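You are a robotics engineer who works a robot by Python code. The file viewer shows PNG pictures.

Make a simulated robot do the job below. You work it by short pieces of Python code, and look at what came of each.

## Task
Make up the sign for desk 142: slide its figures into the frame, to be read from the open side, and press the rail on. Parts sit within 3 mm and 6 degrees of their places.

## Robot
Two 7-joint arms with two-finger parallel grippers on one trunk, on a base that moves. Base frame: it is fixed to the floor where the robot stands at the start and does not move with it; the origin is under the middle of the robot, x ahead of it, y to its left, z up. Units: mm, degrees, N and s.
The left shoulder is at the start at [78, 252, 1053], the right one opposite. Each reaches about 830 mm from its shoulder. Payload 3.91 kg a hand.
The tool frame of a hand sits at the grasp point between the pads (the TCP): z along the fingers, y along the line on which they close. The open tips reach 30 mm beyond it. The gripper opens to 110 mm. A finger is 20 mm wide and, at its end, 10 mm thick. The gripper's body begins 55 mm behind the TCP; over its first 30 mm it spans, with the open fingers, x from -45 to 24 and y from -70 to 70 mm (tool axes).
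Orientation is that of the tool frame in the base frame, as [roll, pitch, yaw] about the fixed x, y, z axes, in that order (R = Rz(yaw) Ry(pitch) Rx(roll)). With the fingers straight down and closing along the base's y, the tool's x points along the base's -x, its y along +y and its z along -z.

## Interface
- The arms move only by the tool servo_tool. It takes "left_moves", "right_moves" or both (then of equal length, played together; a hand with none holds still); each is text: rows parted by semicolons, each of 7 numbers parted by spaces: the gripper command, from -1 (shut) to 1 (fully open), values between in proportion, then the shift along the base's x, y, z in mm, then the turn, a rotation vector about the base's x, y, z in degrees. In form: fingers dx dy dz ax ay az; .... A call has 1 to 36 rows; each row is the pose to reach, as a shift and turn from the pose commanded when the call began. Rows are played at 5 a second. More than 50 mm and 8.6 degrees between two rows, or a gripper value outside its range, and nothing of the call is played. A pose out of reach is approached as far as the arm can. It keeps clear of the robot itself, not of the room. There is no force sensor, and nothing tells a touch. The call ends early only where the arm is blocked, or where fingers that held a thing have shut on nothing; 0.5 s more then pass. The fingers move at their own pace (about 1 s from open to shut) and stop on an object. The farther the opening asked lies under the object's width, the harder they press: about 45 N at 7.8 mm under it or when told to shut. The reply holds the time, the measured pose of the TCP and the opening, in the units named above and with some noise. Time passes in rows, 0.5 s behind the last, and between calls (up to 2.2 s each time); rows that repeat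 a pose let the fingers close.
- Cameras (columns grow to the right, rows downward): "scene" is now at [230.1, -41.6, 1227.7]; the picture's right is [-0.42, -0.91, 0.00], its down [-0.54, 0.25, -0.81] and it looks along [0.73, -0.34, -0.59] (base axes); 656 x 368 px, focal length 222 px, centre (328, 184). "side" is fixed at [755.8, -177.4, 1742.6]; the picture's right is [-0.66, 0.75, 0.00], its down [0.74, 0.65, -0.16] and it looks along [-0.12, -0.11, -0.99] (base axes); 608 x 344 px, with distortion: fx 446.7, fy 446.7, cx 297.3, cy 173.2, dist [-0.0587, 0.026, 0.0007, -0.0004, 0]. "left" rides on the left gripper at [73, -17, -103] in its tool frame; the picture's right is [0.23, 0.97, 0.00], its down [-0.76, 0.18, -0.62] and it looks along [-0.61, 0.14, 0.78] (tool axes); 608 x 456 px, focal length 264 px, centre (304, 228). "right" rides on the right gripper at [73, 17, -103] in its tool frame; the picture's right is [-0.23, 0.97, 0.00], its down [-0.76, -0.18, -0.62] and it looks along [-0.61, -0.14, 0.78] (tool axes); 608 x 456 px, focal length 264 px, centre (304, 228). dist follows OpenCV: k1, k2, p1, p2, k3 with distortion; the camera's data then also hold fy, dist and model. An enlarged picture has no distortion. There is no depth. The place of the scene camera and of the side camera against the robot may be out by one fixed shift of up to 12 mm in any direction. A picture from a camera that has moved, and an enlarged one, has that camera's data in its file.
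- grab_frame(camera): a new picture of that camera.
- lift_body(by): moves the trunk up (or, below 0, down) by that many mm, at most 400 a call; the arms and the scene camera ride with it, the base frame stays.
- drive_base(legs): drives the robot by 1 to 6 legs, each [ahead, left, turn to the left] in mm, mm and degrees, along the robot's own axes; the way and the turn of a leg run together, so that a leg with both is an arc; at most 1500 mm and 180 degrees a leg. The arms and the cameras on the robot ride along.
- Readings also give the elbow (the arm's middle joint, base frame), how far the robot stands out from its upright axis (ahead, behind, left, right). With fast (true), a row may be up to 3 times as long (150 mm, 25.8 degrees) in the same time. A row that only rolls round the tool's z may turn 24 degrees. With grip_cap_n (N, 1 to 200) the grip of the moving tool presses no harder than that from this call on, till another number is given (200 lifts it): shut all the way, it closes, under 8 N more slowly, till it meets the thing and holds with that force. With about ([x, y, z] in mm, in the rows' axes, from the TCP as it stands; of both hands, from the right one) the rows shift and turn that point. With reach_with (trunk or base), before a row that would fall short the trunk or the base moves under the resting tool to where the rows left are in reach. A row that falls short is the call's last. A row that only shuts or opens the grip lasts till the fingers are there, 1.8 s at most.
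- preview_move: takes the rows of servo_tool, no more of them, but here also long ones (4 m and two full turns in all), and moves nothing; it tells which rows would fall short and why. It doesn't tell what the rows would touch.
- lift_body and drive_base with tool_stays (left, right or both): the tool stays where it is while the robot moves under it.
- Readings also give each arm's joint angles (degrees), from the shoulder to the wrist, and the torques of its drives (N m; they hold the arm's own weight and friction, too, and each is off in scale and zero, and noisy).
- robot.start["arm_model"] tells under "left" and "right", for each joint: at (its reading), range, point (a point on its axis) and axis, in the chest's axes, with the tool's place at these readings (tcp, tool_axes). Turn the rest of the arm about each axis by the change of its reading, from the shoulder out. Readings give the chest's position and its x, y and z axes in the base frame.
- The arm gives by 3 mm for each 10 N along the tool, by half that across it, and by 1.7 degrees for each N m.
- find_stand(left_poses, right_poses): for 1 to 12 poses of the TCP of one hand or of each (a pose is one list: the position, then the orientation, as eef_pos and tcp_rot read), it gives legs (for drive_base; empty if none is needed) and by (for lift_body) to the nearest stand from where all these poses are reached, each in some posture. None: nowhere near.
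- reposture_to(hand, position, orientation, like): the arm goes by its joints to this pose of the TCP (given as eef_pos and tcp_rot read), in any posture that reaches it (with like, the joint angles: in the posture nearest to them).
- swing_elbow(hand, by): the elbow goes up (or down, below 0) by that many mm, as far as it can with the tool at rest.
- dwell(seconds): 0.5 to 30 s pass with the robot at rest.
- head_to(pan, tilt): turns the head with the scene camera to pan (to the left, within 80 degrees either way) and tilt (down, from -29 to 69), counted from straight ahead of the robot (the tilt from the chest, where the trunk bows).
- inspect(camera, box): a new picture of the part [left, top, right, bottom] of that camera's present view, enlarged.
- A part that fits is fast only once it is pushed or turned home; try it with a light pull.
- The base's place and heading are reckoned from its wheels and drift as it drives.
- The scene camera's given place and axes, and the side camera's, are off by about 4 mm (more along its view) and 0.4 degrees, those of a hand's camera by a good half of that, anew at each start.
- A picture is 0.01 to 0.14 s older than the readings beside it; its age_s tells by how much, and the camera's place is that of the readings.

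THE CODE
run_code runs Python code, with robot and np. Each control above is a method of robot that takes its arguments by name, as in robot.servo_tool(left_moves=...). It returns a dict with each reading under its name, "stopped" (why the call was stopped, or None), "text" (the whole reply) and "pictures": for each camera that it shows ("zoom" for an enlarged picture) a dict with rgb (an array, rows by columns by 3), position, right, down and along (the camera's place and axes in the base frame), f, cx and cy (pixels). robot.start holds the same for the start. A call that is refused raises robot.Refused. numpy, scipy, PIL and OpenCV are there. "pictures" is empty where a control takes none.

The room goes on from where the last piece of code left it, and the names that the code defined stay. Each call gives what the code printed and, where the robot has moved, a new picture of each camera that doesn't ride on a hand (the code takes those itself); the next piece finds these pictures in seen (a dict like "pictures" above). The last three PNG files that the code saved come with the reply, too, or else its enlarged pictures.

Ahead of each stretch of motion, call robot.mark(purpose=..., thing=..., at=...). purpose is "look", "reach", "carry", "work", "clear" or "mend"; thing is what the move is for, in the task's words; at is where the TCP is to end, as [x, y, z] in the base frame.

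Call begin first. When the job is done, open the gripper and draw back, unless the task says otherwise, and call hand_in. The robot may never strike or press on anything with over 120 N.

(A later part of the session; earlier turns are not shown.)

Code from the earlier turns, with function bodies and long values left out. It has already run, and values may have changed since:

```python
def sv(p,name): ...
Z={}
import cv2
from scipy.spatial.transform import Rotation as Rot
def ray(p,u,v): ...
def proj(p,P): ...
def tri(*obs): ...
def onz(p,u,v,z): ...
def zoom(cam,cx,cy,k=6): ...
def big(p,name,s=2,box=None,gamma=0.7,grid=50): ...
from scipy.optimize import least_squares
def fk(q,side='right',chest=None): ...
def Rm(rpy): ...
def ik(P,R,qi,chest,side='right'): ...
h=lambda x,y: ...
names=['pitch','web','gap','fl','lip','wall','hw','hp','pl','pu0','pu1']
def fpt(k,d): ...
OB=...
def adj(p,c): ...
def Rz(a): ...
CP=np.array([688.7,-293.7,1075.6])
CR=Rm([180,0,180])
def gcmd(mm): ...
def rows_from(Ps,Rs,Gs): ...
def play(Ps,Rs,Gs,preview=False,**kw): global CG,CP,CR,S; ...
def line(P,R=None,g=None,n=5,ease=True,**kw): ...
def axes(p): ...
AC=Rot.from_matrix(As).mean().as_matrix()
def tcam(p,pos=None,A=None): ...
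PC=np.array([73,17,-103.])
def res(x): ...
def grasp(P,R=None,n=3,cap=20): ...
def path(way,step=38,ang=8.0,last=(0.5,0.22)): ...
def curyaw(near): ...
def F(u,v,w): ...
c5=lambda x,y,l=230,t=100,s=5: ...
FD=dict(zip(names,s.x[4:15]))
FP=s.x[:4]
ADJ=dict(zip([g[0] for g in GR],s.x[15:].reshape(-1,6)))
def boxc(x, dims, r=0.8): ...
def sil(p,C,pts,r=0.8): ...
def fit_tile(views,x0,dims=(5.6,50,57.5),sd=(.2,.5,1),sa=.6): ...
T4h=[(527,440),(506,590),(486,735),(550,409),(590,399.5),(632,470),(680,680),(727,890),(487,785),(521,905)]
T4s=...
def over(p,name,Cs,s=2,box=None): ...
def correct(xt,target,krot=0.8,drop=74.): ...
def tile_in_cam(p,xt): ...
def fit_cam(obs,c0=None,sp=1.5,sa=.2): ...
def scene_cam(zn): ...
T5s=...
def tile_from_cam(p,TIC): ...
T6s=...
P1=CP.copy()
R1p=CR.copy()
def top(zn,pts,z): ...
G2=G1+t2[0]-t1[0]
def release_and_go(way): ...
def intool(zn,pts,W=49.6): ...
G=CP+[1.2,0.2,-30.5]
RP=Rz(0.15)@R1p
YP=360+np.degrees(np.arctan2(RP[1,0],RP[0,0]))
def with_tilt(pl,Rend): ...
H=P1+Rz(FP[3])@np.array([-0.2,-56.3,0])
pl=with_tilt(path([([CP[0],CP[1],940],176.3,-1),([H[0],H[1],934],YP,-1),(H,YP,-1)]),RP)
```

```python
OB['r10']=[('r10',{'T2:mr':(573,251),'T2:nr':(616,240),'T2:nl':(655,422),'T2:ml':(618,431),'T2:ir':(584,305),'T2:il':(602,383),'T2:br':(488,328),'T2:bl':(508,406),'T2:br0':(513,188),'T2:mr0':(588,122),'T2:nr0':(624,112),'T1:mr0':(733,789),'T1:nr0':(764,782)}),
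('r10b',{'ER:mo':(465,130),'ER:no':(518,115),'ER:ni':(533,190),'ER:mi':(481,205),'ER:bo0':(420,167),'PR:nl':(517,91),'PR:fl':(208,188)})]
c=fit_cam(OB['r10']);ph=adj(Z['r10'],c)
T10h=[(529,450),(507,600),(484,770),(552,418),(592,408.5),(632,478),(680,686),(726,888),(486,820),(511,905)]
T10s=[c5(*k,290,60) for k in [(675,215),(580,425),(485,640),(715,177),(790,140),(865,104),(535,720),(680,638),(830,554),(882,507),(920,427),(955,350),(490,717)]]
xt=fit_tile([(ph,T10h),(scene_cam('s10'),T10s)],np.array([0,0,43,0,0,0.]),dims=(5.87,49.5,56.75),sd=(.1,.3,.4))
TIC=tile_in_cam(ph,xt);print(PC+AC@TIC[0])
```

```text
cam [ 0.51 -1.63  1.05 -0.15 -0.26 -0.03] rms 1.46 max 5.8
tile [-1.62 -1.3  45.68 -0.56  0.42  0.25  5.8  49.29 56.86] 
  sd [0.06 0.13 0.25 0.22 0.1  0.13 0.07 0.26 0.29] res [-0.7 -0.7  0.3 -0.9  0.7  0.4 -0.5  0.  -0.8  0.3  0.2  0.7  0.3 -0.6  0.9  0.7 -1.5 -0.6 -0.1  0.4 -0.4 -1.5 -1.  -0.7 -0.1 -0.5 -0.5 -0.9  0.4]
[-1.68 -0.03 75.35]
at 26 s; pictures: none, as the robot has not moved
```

```python
def show(g,c):
    for zn,pts in OB[g]:
        p=adj(Z[zn],c);print(zn,{k:tuple((proj(p,F(*fpt(k,FD)))-np.array(uv)/2).round(1).tolist()) for k,uv in pts.items()})
show('r10',c);show('s4',ADJ['s4'])
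GR=[('r1',1,.2),('r2',1,.2),('side',12,.4),('l0',4,.4),('r4',3,.3),('s4',12,.4),('r5',3,.3),('r6',3,.3),('r10',3,.3)]
s=least_squares(res,np.r_[FP,[FD[n] for n in names],np.zeros(6*len(GR))],loss='soft_l1')
FD=dict(zip(names,s.x[4:15]));FP=s.x[:4];ADJ=dict(zip([g[0] for g in GR],s.x[15:].reshape(-1,6)))
print(FP,{k:float(round(v,2)) for k,v in FD.items()},np.std(s.fun),abs(s.fun).max())
for k,v in ADJ.items():print(k,v)
show('r10',ADJ['r10'])
for g,sn,a,b,x0,cz in [('r4','s4',T4h,T4s,[2,49,44],893.03),('r5','s5',T4h,T5s,[0,56,42],890.74),('r6','s6',T4h,T6s,[0,56,37],884.74),('r10','s10',T10h,T10s,[0,0,44],892.3)]:
    ph=adj(Z[g],ADJ[g]);xt=fit_tile([(ph,a),(scene_cam(sn),b)],np.r_[x0,0,0,0.],dims=(5.87,49.5,56.75),sd=(.1,.3,.4))
    TIC=tile_in_cam(ph,xt);print(g,'foot in tool',PC+AC@TIC[0],np.degrees(Rot.from_matrix(AC@TIC[1]@Rm([180,0,-90])).as_rotvec()),'cam z - cmd z',ph['position'][2]-cz)
over(ph,'a.png',[boxc(xt,xt[6:],0)]);over(scene_cam('s10'),'b.png',[boxc(xt,xt[6:],0),boxc(np.array([0,56,0,0,0,0.]),xt[6:],0)],5,[290,60,550,260])
```

```text
r10 {'T2:mr': (0.2, -0.0), 'T2:nr': (-0.1, 0.3), 'T2:nl': (0.4, 0.7), 'T2:ml': (-1.5, 1.0), 'T2:ir': (0.8, -0.4), 'T2:il': (0.7, -0.1), 'T2:br': (-0.6, 0.0), 'T2:bl': (-0.8, -0.1), 'T2:br0': (0.5, 0.7), 'T2:mr0': (-0.1, -0.1), 'T2:nr0': (-0.1, 0.4), 'T1:mr0': (0.5, -0.4), 'T1:nr0': (0.6, -0.2)}
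r10b {'ER:mo': (-0.5, -1.2), 'ER:no': (-1.6, -1.3), 'ER:ni': (-0.6, -0.1), 'ER:mi': (0.4, -0.2), 'ER:bo0': (-0.1, 0.2), 'PR:nl': (-1.3, 2.3), 'PR:fl': (3.5, -1.2)}
s4 {'T1:nl': (0.5, 0.0), 'T1:nr': (-0.1, -0.2), 'T1:mr': (-0.6, 0.0), 'T1:ml': (0.0, -0.1), 'T1:bl0': (0.0, -0.3), 'T2:nl': (0.3, -0.3), 'T2:nr': (0.2, -0.1), 'T2:mr': (-0.4, 0.2), 'T2:ml': (0.2, 0.1), 'T2:bl': (0.4, 0.0), 'T2:br': (-0.2, 0.5), 'T2:bl0': (0.3, 0.1), 'PL:nl': (-0.3, 0.3), 'PL:nr': (-0.3, -0.4), 'PL:fr': (0.4, 0.2), 'PL:fl': (0.4, -0.2), 'PL:fl0': (-0.3, -0.4), 'PL:nl0': (0.0, 0.8), 'PR:fl': (-0.2, -0.8), 'PR:nl': (-0.2, -0.0), 'PR:nr': (-0.2, 0.6)}
[ 757.08 -466.05  772.12    4.94] {'pitch': 55.88, 'web': 5.14, 'gap': 6.76, 'fl': 2.88, 'lip': 3.35, 'wall': 2.96, 'hw': 39.32, 'hp': 57.83, 'pl': 19.19, 'pu0': -7.72, 'pu1': 7.82} 0.9446673990328078 5.55694580425931
r1 [-0.66  0.23 -0.55 -0.24  0.11 -0.04]
r2 [ 0.27  0.26  0.11 -0.06  0.07  0.  ]
side [  6.36   4.83 -11.83   0.     0.04   0.44]
l0 [ 1.32 -1.01 -0.08  0.01  0.06  0.54]
r4 [-0.21 -1.06  1.81 -0.01 -0.18 -0.18]
s4 [-10.02   4.08  -2.6    0.19   0.21   0.25]
r5 [ 1.53 -1.1   1.11 -0.16 -0.21 -0.12]
r6 [ 0.84 -1.27  0.29 -0.11 -0.18 -0.1 ]
r10 [ 0.13 -1.09  1.3  -0.11 -0.2   0.02]
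r10 {'T2:mr': (0.2, 0.1), 'T2:nr': (-0.0, 0.4), 'T2:nl': (0.4, 0.5), 'T2:ml': (-1.6, 0.8), 'T2:ir': (0.7, -0.4), 'T2:il': (0.7, -0.1), 'T2:br': (-0.4, -0.1), 'T2:bl': (-0.6, -0.2), 'T2:br0': (0.4, 0.5), 'T2:mr0': (-0.4, -0.0), 'T2:nr0': (-0.3, 0.4), 'T1:mr0': (0.0, -0.6), 'T1:nr0': (0.1, -0.4)}
r10b {'ER:mo': (-0.1, -0.7), 'ER:no': (-1.2, -0.8), 'ER:ni': (-0.3, 0.1), 'ER:mi': (0.6, -0.0), 'ER:bo0': (0.1, 0.2), 'PR:nl': (-0.3, 2.8), 'PR:fl': (3.3, -0.5)}
tile [ 2.5  48.67 43.8   0.39  0.31 -0.22  5.9  49.4  56.6 ] 
  sd [0.06 0.15 0.29 0.21 0.1  0.13 0.07 0.26 0.3 ] res [ 0.3 -0.3 -0.4  0.7  0.5 -0.4  0.2  0.  -0.3  0.1  0.1  0.9  0.7 -0.4  0.4  0.5 -1.4  0.3  0.5  0.1 -0.5 -1.  -1.5 -0.6  0.4 -0.9 -0.5 -0.6]
r4 foot in tool [-1.55 -0.13 76.51] [-0.34 -0.3   0.18] cam z - cmd z 102.27706846652302
tile [-0.82 55.9  41.09 -0.06 -0.08 -0.21  5.88 49.3  56.75] 
  sd [0.06 0.15 0.3  0.22 0.1  0.13 0.07 0.26 0.31] res [ 0.1 -0.7  0.  -0.1 -0.1 -0.3  0.3 -0.1 -0.5  0.2  0.1  1.1  0.7 -0.8  0.5  0.6 -1.4 -0.4  0.5  0.3 -0.4 -1.  -0.7 -0.4  0.1 -1.2 -0.2 -0.6]
r5 foot in tool [-1.65 -0.17 77.11] [-0.35 -0.35  0.08] cam z - cmd z 102.97461934168109
tile [ 0.33 55.58 36.71  0.14 -0.11 -0.29  5.88 49.29 56.77] 
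  sd [0.06 0.16 0.3  0.22 0.1  0.13 0.07 0.26 0.31] res [ 0.1 -0.7  0.   0.2 -0.2 -0.5  0.3 -0.  -0.5  0.1  0.1  1.1  0.7 -0.7  0.4  0.5 -1.3 -0.2  0.2  0.2 -0.1 -0.9 -1.1 -0.6  0.7 -1.5 -0.3 -0.7]
r6 foot in tool [-1.56 -0.16 76.82] [-0.35 -0.35  0.11] cam z - cmd z 104.05253188126312
tile [-1.62 -1.26 45.62 -0.52  0.47  0.3   5.79 49.27 56.78] 
  sd [0.06 0.13 0.25 0.22 0.1  0.13 0.07 0.26 0.29] res [-0.8 -0.8  0.1 -0.9  0.8  0.5 -0.5  0.  -0.7  0.3  0.2  0.7  0.3 -0.7  0.9  0.8 -1.5 -0.6 -0.1  0.2 -0.6 -1.7 -1.1 -0.7 -0.  -0.4 -0.4 -0.9  0.3]
r10 foot in tool [-1.6  -0.01 75.13] [-0.67  0.3   0.06] cam z - cmd z 103.79675273245118
at 26 s; pictures: a.png, b.png
```

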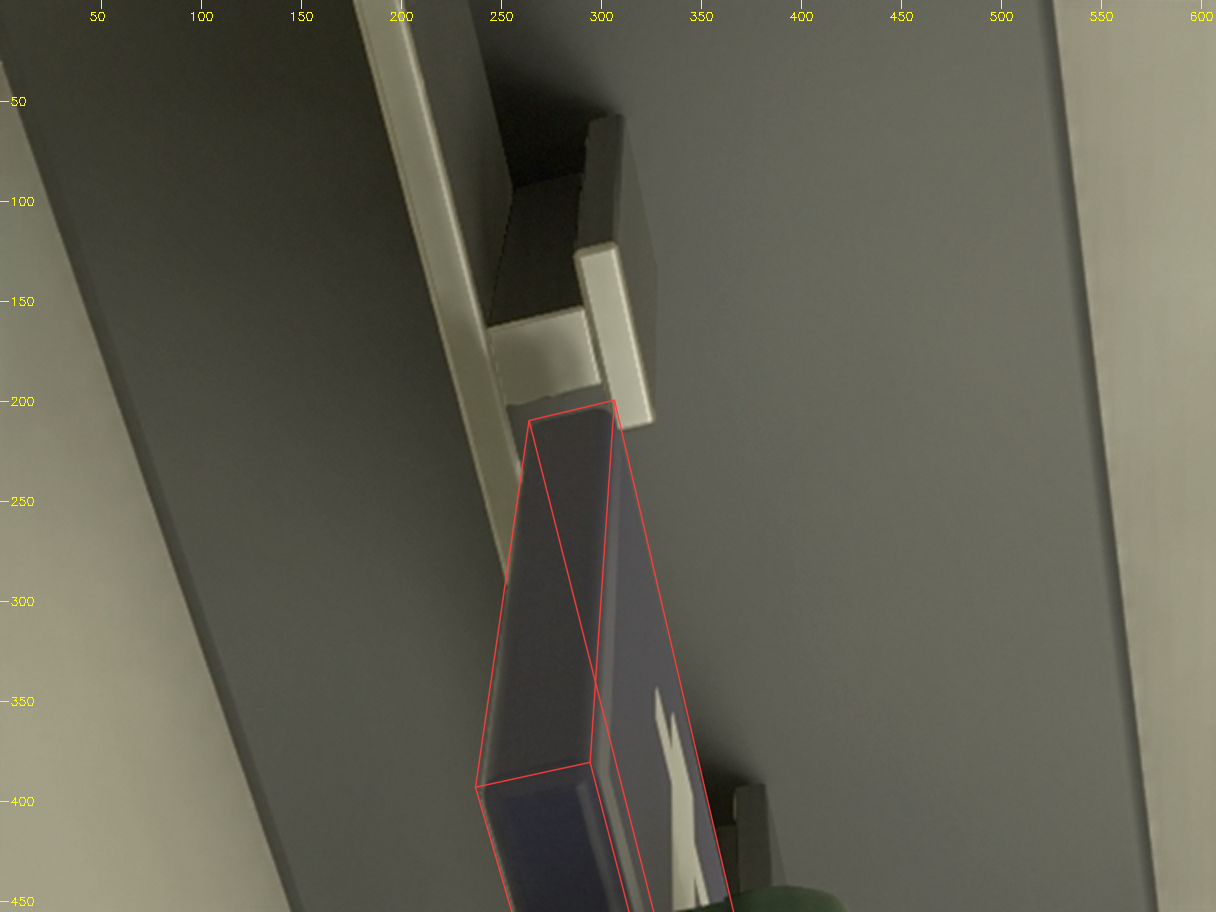

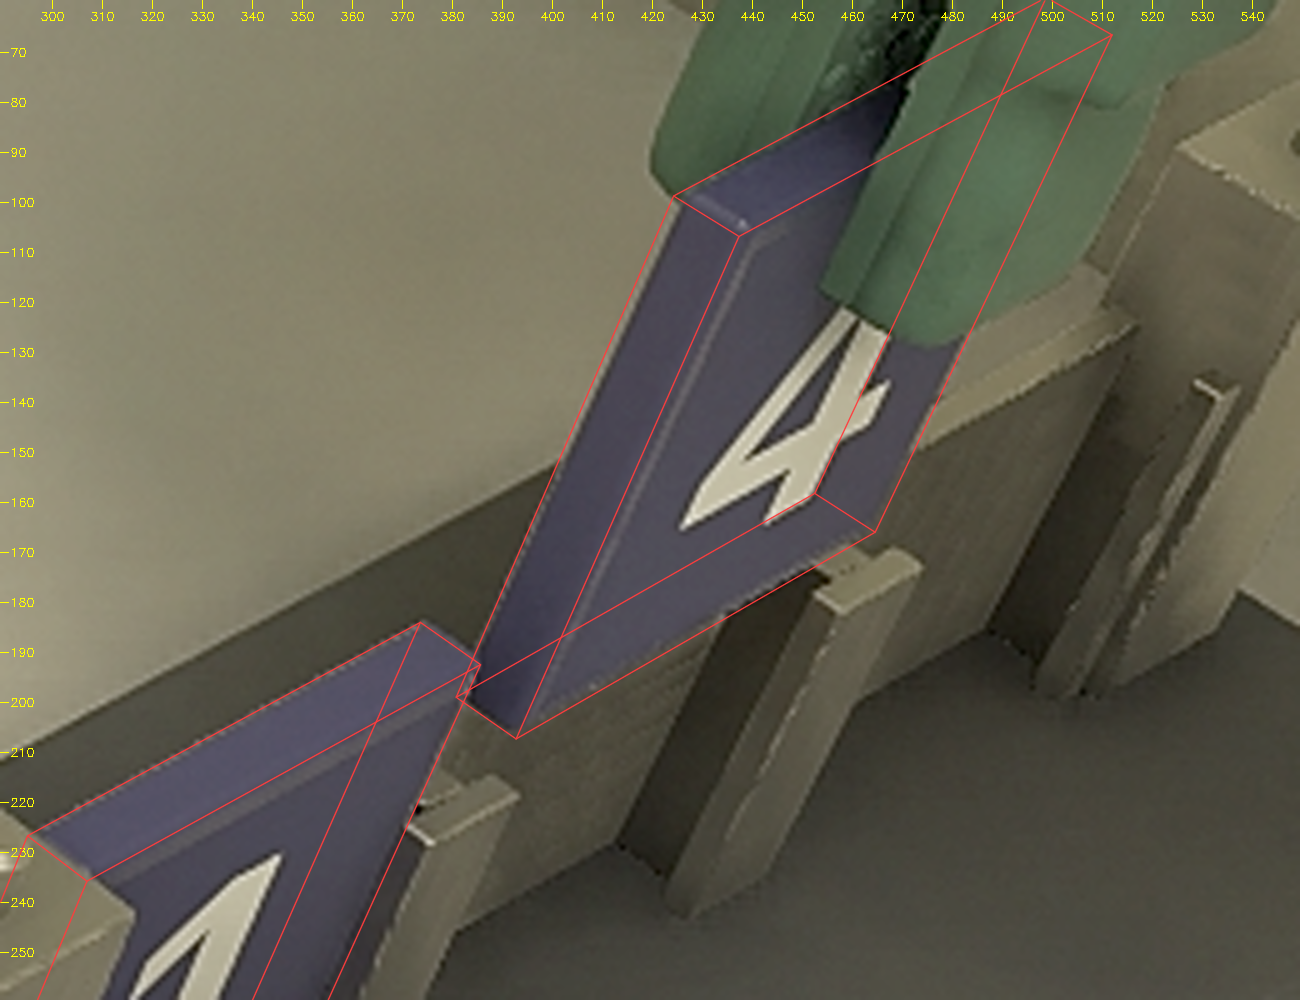

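```python
P,R=correct(xt,[-0.1,-0.1,41.0],krot=0.7)
robot.mark(purpose='carry',thing='figure 4',at=[float(v) for v in P])
line(P,R,n=2)
Z['r11']=zoom('right',300,125,5);big(Z['r11'],'a.png')
Z['s11']=zoom('scene',440,215,6);big(Z['s11'],'c.png',s=5,box=[290,60,550,260],grid=10);
```

```text
stopped None | cmd [ 756.82 -464.93  887.67] [-179.43    0.12  -84.92] | read [755.7, -467.7, 886.5] [-179.2, 0.2, -84.8] gap 5.2
  q [-12.1, 101.0, 42.6, 100.0, 97.2, -85.1, -78.0] tau [9.77, 10.04, 8.19, -1.46, 0.15, 0.08, -0.09] elbow [452.5, -531.6, 1094.9] chest [360.9, 44.7, 1063.0]
at 26 s; pictures: scene, side, a.png, c.png
```

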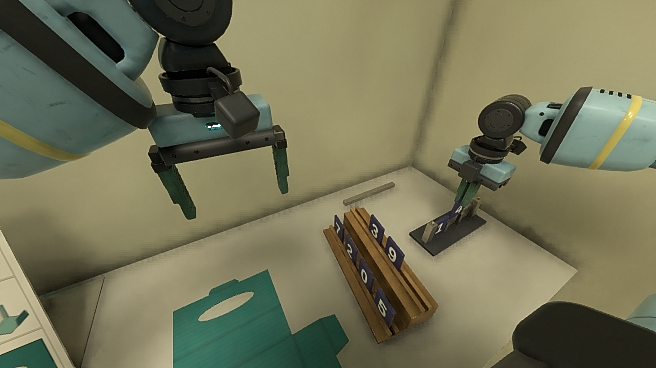

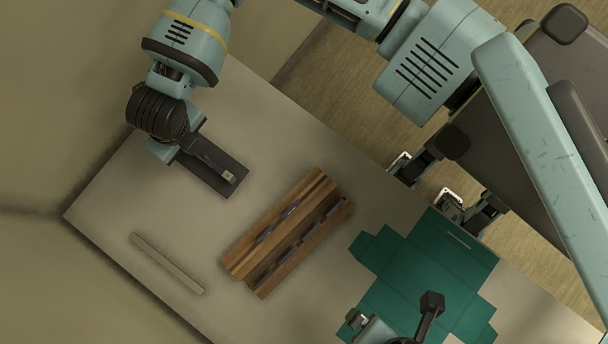

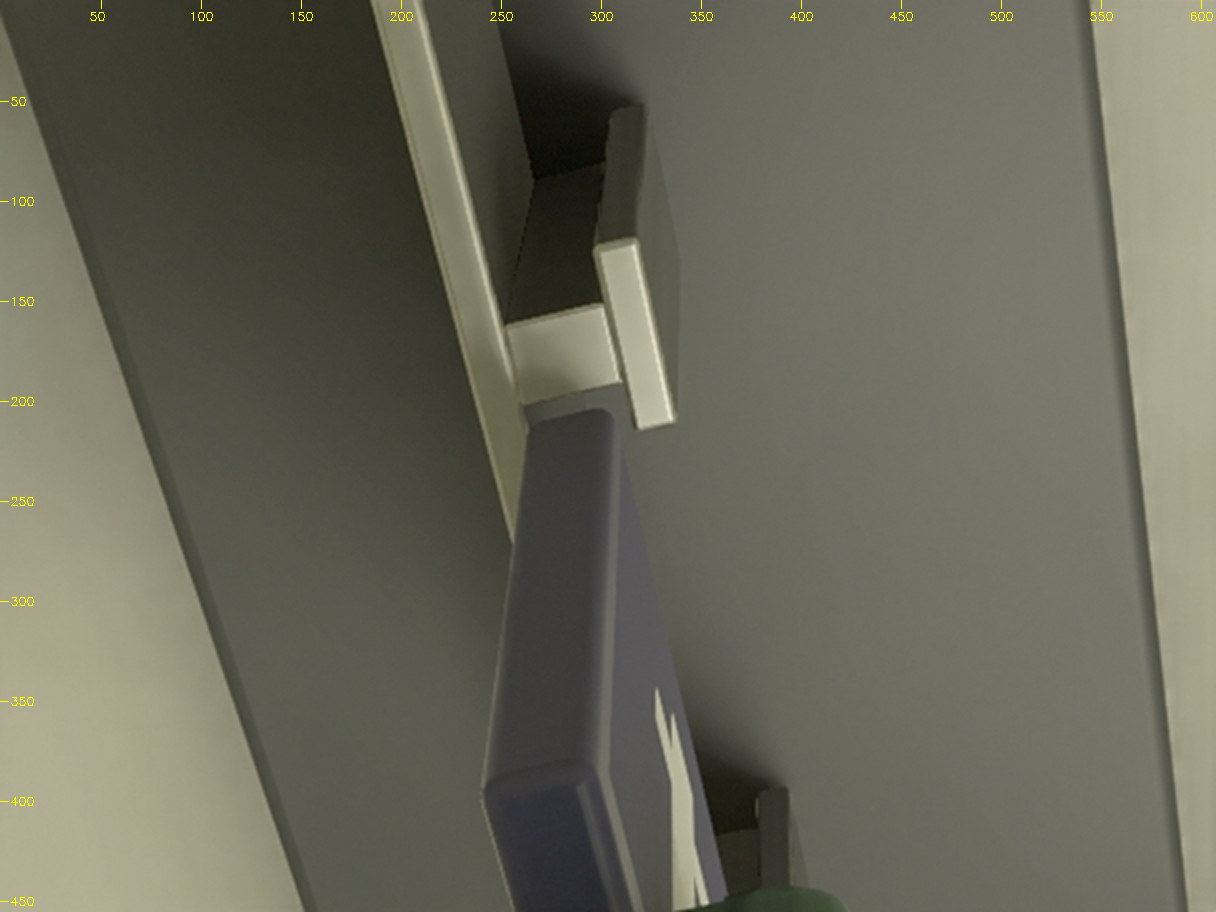

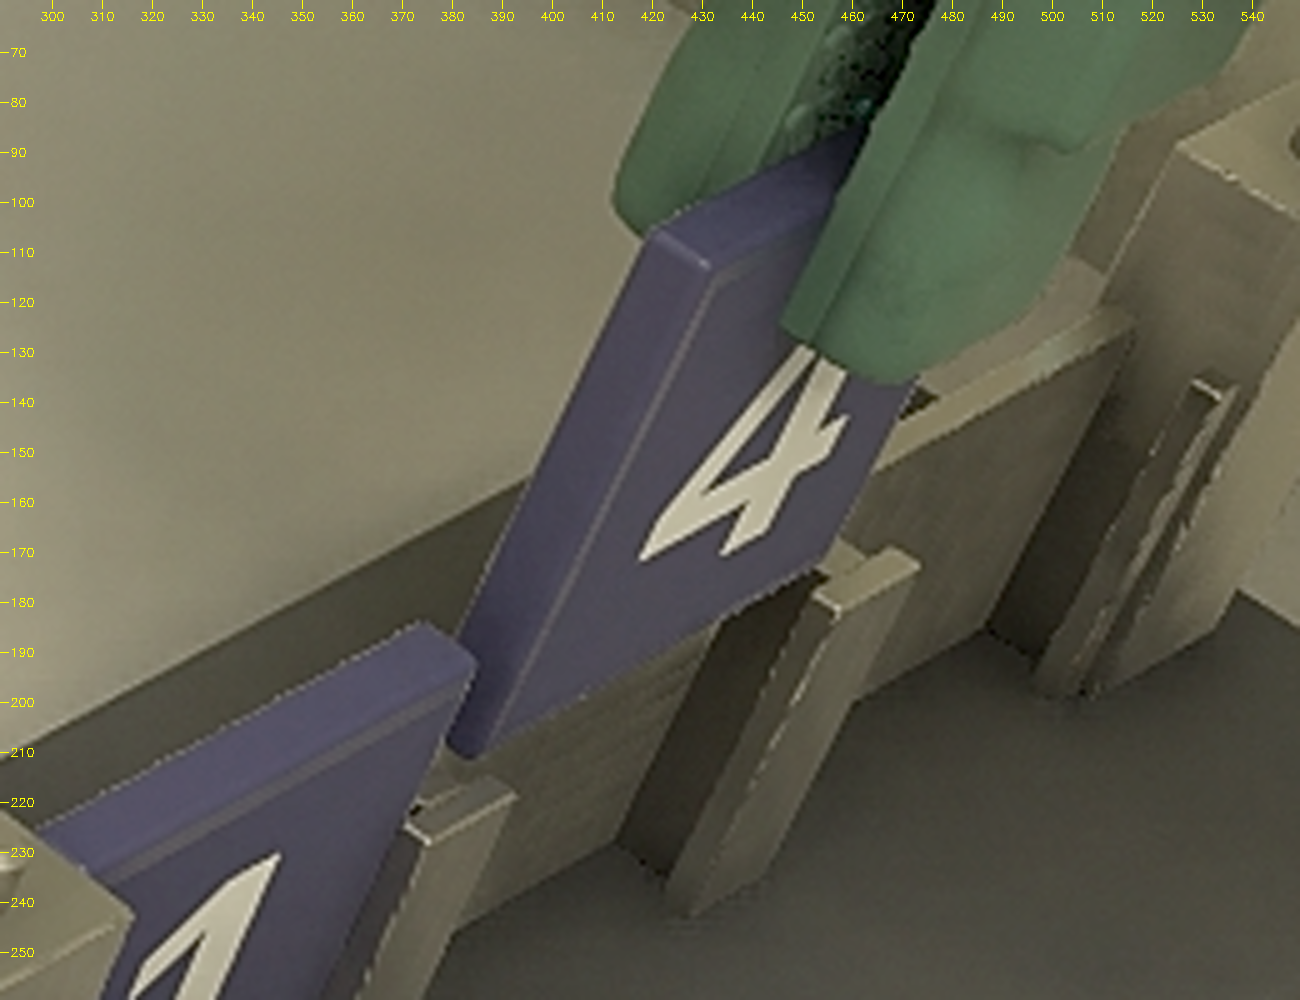

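```python
OB['r11']=[('r11',{'T2:mr':(593,246),'T2:nr':(636,235),'T2:nl':(678,422),'T2:ml':(638,431),'T2:ir':(603,302),'T2:il':(622,382),'T2:br':(505,325),'T2:bl':(525,405),'T2:br0':(534,179),'T2:mr0':(610,111),'T2:nr0':(645,102),'T1:mr0':(757,793),'T1:nr0':(788,786)})]
c=fit_cam(OB['r11'],ADJ['r10']);ph=adj(Z['r11'],c)
def sshift(zn,box=(200,225,300,350)):
    l,t,r,b=box;g=lambda p:cv2.cvtColor(np.asarray(p['rgb']).astype('uint8'),cv2.COLOR_RGB2GRAY).astype('float32')[t:b,l:r]
    _,W=cv2.findTransformECC(g(Z['s4']),g(Z[zn]),np.eye(2,3,dtype='float32'),cv2.MOTION_TRANSLATION);return W[:,2]
def scene_cam(zn):
    p=dict(Z[zn]);q=adj(Z['s4'],ADJ['s4'])
    for k in('position','right','down','along'):p[k]=q[k]
    d=sshift(zn);p['cx']+=d[0];p['cy']+=d[1];print('scene shift',d)
    return p
T11s=[c5(*k,290,60) for k in [(635,255),(545,448),(462,625),(675,214),(750,177),(825,141),(490,751),(640,667),(790,582),(838,535),(875,462),(910,392),(455,755)]]
xt=fit_tile([(ph,T10h),(scene_cam('s11'),T11s)],np.array([0,0,41,0,0,0.]),dims=(5.87,49.4,56.75),sd=(.1,.3,.4))
print(tile_from_cam(ph,TIC))
```

```text
cam [-0.15 -0.4   0.79 -0.06 -0.04 -0.06] rms 0.81 max 2.4
scene shift [-0.17 -0.35]
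tile [ 0.19 -0.21 40.66 -0.29 -0.19  0.21  5.78 49.1  56.92] 
  sd [0.06 0.13 0.25 0.22 0.1  0.13 0.07 0.26 0.3 ] res [-0.9 -1.   0.4 -0.5 -0.3  0.4 -0.5  0.1 -0.7  0.1  0.   0.7  0.  -1.3  1.   0.9 -1.9 -1.2 -0.4  0.2 -0.5 -1.5 -0.5 -0.1  0.  -0.1  0.2  0.3  0.7]
[ 0.21 -0.08 40.53 -0.36 -0.16  0.14]
at 26 s; pictures: none, as the robot has not moved
```

```python
P,R=correct(xt,[0,-0.05,40.0],krot=0.5)
robot.mark(purpose='work',thing='slide figure 4 into the frame',at=[float(v) for v in P-[0,0,40]])
play([P,P-[0,0,2.5],P-[0,0,6.5]],[R]*3,[-1]*3)
Z['r12']=zoom('right',300,125,5);big(Z['r12'],'a.png')
Z['s12']=zoom('scene',440,215,6);big(Z['s12'],'c.png',s=5,box=[290,60,550,260],grid=10);
```

```text
stopped None | cmd [ 756.76 -464.97  880.51] [-179.53    0.27  -85.02] | read [755.7, -466.7, 879.8] [-179.6, 0.1, -85.1] gap 5.2
  q [-12.8, 101.3, 42.0, 100.0, 97.0, -84.1, -77.5] tau [10.37, 9.35, 8.22, -0.92, 0.59, 0.07, -0.08] elbow [454.7, -531.1, 1096.2] chest [361.2, 44.5, 1063.0]
at 27 s; pictures: scene, side, a.png, c.png
```

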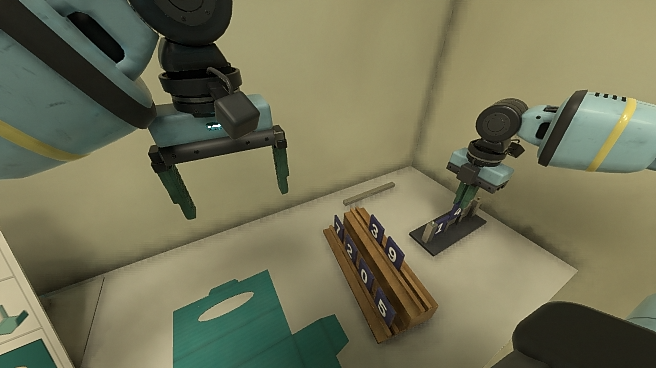

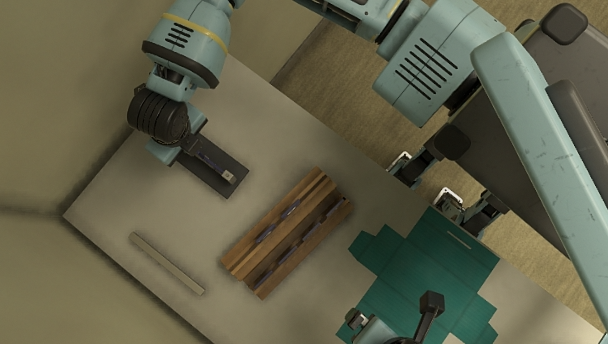

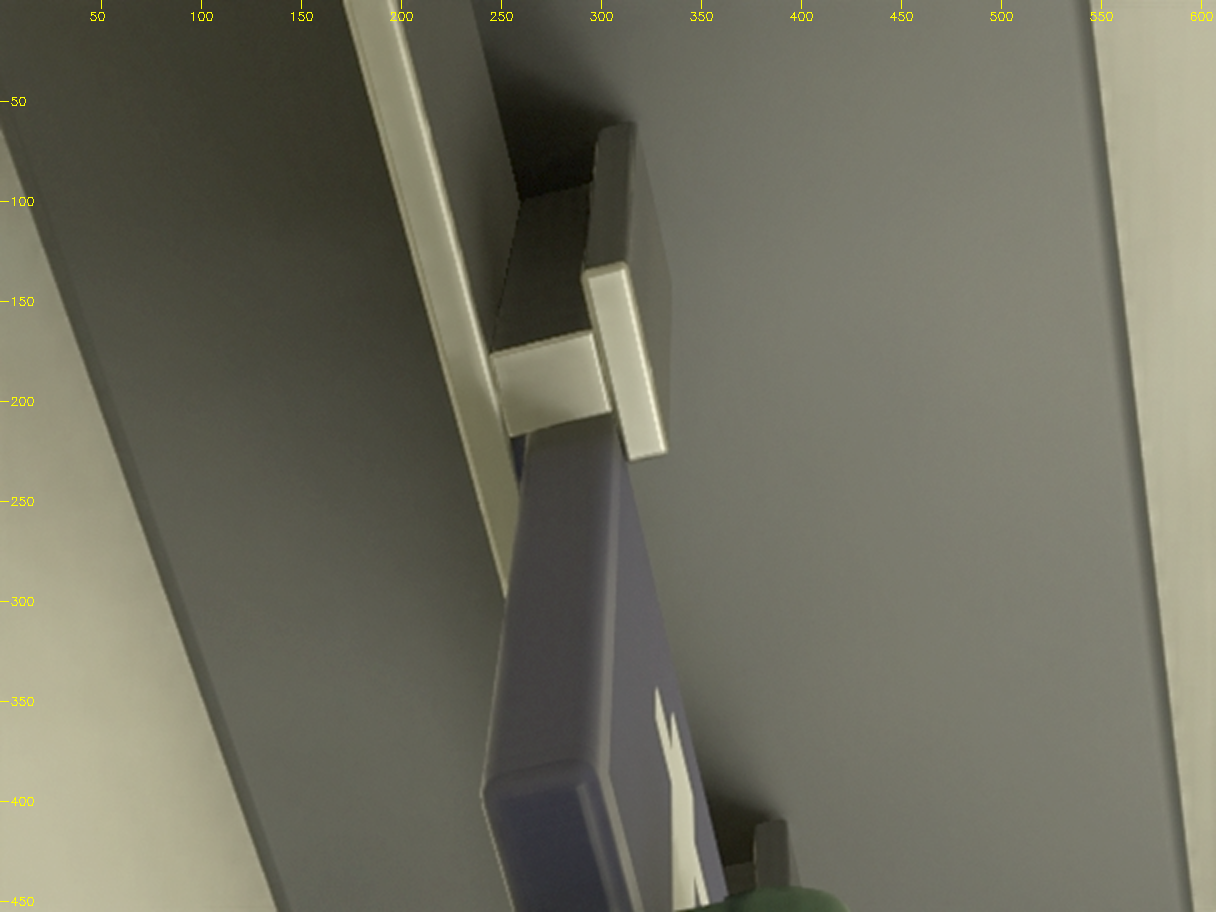

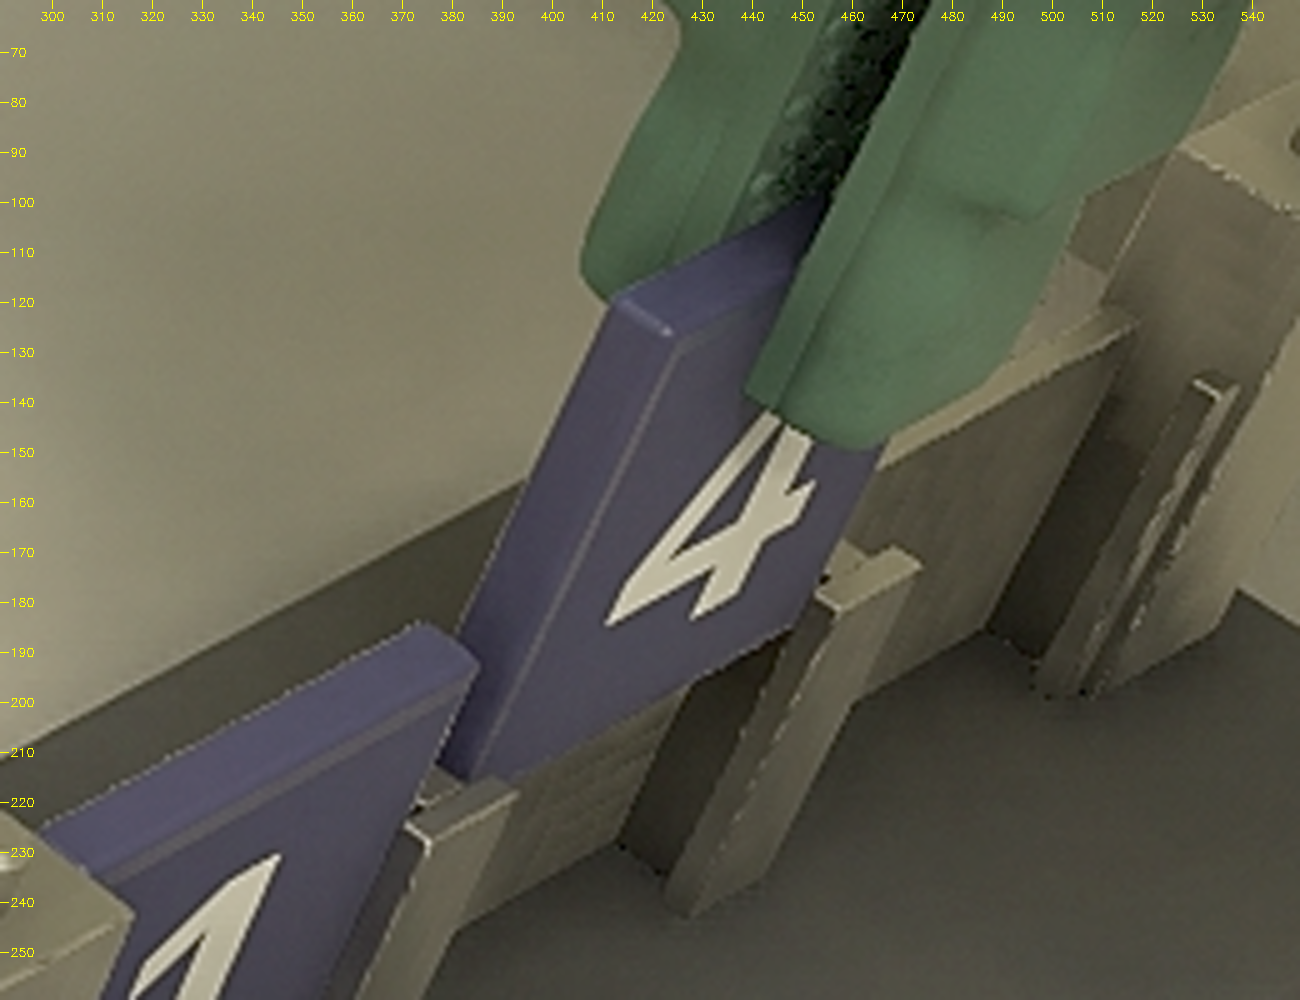

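```python
line(CP+Rz(FP[3])@np.array([0.3,0,-33.4]),n=7)
Z['s13']=zoom('scene',440,215,6);big(Z['s13'],'c.png',s=4,box=[220,100,550,340],grid=10)
P4=CP.copy();R4p=CR.copy()
R13=robot.grab_frame(camera='right')['pictures']['right'];big(R13,'a.png')
Z['d13']=zoom('side',150,120,3);big(Z['d13'],'b.png');
```

```text
stopped None | cmd [ 757.06 -464.95  847.11] [-179.53    0.27  -85.02] | read [756.9, -465.3, 846.5] [-179.7, 0.2, -85.2] gap 5.2
  q [-18.7, 101.4, 42.9, 99.6, 95.7, -79.4, -77.4] tau [10.71, 8.67, 7.9, -0.2, 0.45, 0.51, -0.02] elbow [459.1, -528.0, 1088.2] chest [360.9, 44.6, 1062.9]
at 29 s; pictures: scene, side, c.png, a.png, b.png
```

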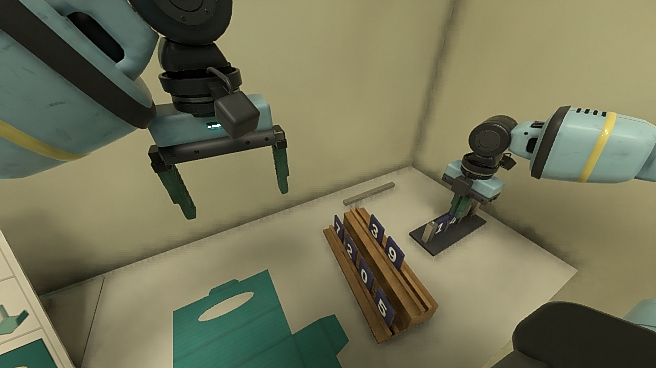

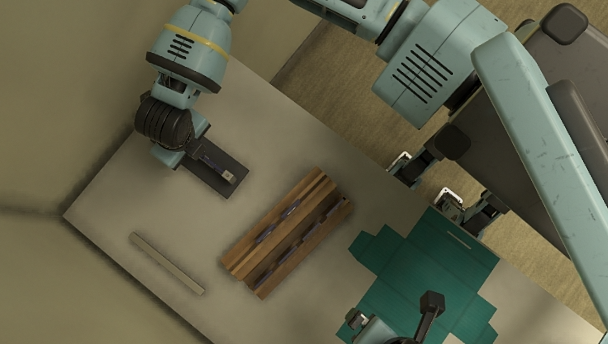

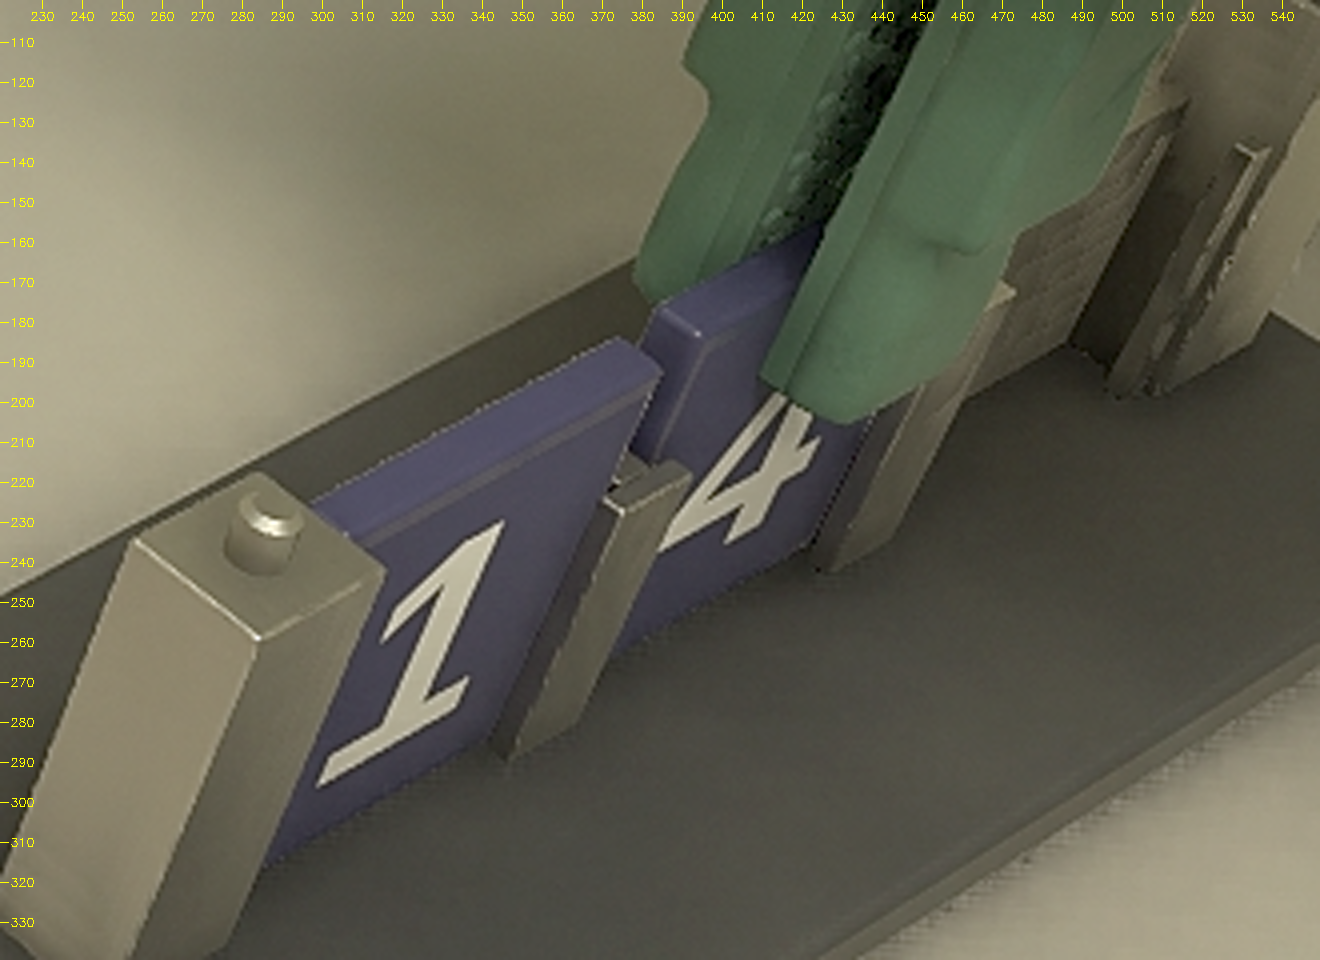

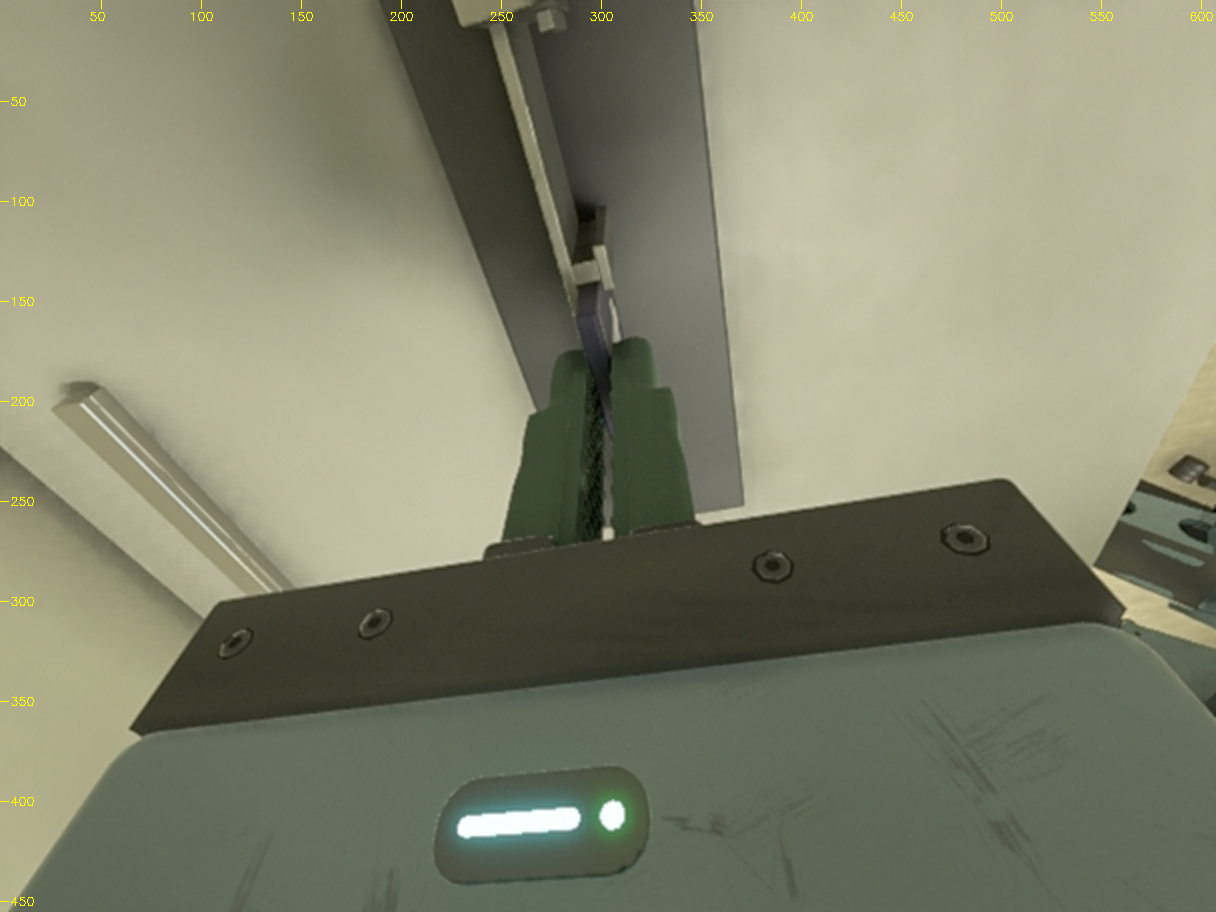

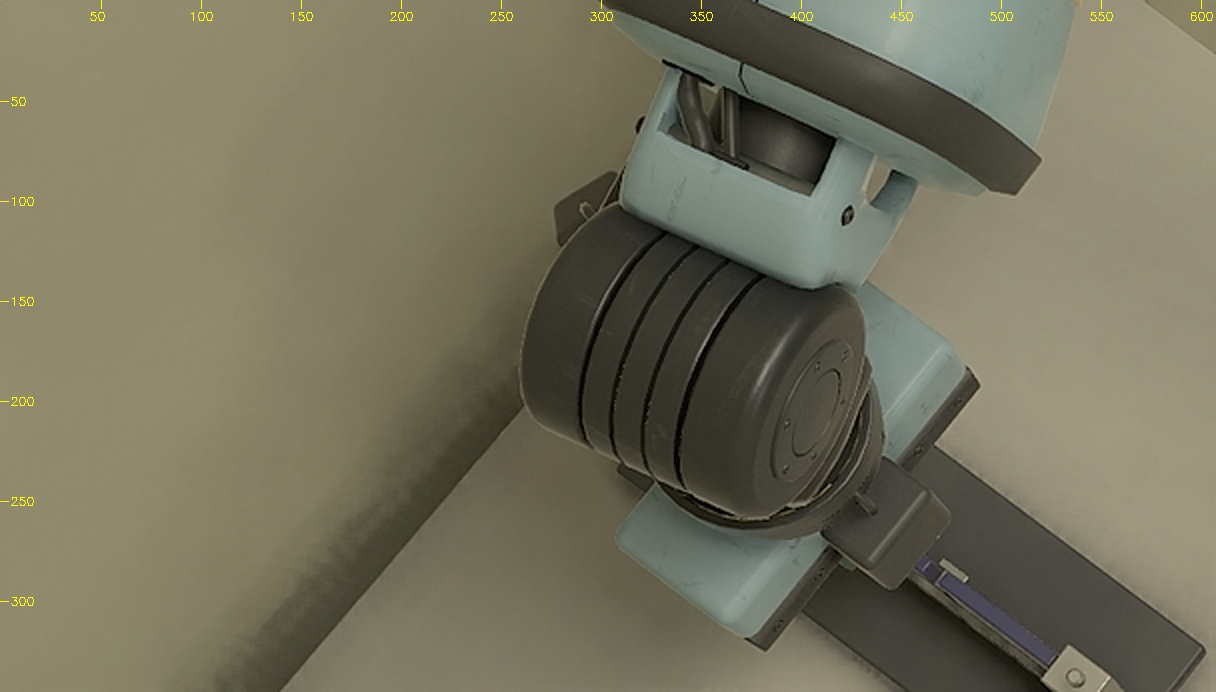

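```python
sd=adj(robot.start['pictures']['side'],ADJ['side'])
print('cam corner',[onz(adj(Z['d13'],ADJ['side']),553/2,208/2,z) for z in (945,975)])
print('skirting top',[onz(sd,*k,70) for k in [(270,80),(336,0)]],'floor',[onz(sd,*k,0) for k in [(275,86),(346,0)]])
def xyline(p,u,v):
    o,d=ray(p,u,v);return o[:2],d[:2]/np.linalg.norm(d[:2])
def inter(a,b):
    t=np.linalg.solve(np.array([a[1],-b[1]]).T,b[0]-a[0]);return a[0]+t[0]*a[1]
sc=adj(Z['s_rail2'],ADJ['s4'])
print('room corner',inter(xyline(sc,1153/2,10/2),xyline(sd,30,212)),inter(xyline(sc,1153/2,10/2),xyline(robot.start['pictures']['scene'],368,100)))
print('table corner',onz(sc,1140/2,32/2,762),onz(sd,61,216,762))
rl=adj(Z['d_rail'],ADJ['side'])
RC=[tri((rl,a[0]/2,a[1]/2),(sc,b[0]/2,b[1]/2)) for a,b in [((306,67),(956,248)),((264,117),(920,221)),((905,632),(336,443)),((945,582),(369,477))]]
print(RC)
print('bottom',tri((rl,952/2,580/2),(sc,367/2,515/2)))
print('near-left top by hand',tri((rl,945/2,582/2),(Z['r8'],707/2,808/2)),tri((sc,369/2,477/2),(Z['r8'],707/2,808/2)))
print('near-right top by hand',tri((rl,306/2,67/2),(adj(Z['r4rail'],ADJ['r4']),343/2,298/2)))
```

```text
cam corner [array([ 751.48, -572.55,  945.  ]), array([ 751.89, -557.28,  975.  ])]
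skirting top [array([ 352.04, -680.56,   70.  ]), array([ -80.93, -712.49,   70.  ])] floor [array([ 340.27, -669.4 ,    0.  ]), array([-144.88, -703.72,    0.  ])]
room corner [1070.88 -619.82] [1096.18 -648.6 ]
table corner [1056.87 -600.56  762.  ] [1058.55 -602.49  762.  ]
[(array([ 973.76, -456.08,  774.26]), array([0.25, 0.25])), (array([ 988.99, -455.22,  774.08]), array([0.21, 0.21])), (array([ 973.39, -255.51,  774.17]), array([0.89, 0.89])), (array([ 958.63, -256.78,  773.79]), array([0.47, 0.47]))]
bottom (array([ 959.97, -257.36,  759.36]), array([0.19, 0.19]))
near-left top by hand (array([ 958.42, -256.56,  773.89]), array([0.61, 0.61])) (array([ 957.81, -255.78,  774.86]), array([0.04, 0.04]))
near-right top by hand (array([ 974.04, -456.91,  772.71]), array([0.2, 0.2]))
at 29 s; pictures: none, as the robot has not moved
```

```python
g=gcmd(24)
T2=G2+[0.8,0.1,0]
pl=release_and_go([([CP[0],CP[1],915],curyaw(270),g),([T2[0],T2[1],930],176.4,g),([T2[0],T2[1],874],176.4,g)])
print(np.array(pl[0]))
play(*pl,preview=True)
robot.mark(purpose='reach',thing='figure 2',at=[float(T2[0]),float(T2[1]),874])
play(*pl)
Z['r14']=zoom('right',303,172,3.5);big(Z['r14'],'a.png');
cam=CP+CR@np.array([85,17,-112])
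Z['d14']=zoom('side',*proj(sd,cam),6);big(Z['d14'],'b.png')
Z['s14']=zoom('scene',*proj(adj(seen['scene'],ADJ['s4']),cam),6);big(Z['s14'],'c.png');
```

```text
[[ 757.06 -464.95  847.11]
 [ 757.06 -464.95  857.31]
 [ 757.06 -464.95  873.97]
 [ 757.16 -464.01  901.18]
 [ 759.42 -442.6   916.16]
 [ 761.88 -419.44  917.36]
 [ 764.33 -396.27  918.56]
 [ 766.78 -373.11  919.75]
 [ 769.24 -349.95  920.95]
 [ 771.69 -326.79  922.15]
 [ 774.14 -303.63  923.35]
 [ 776.59 -280.47  924.55]
 [ 779.05 -257.31  925.75]
 [ 781.5  -234.15  926.95]
 [ 783.95 -210.99  928.15]
 [ 786.41 -187.83  928.05]
 [ 787.74 -175.2   907.84]
 [ 787.74 -175.2   890.8 ]
 [ 787.74 -175.2   880.38]
 [ 787.74 -175.2   874.  ]]
every row is in reach
stopped None | cmd [ 787.74 -175.2   874.  ] [180.    0.  176.4] | read [787.5, -176.2, 873.8] [-179.9, -0.3, 176.2] gap 24.3
  q [-25.9, 139.5, 51.5, 111.1, 107.4, -67.1, 62.5] tau [15.97, 1.77, 6.95, -2.52, 0.01, 0.08, -0.09] elbow [616.4, -404.0, 1173.8] chest [361.0, 44.8, 1063.6]
at 34 s; pictures: scene, side, a.png, b.png, c.png
```

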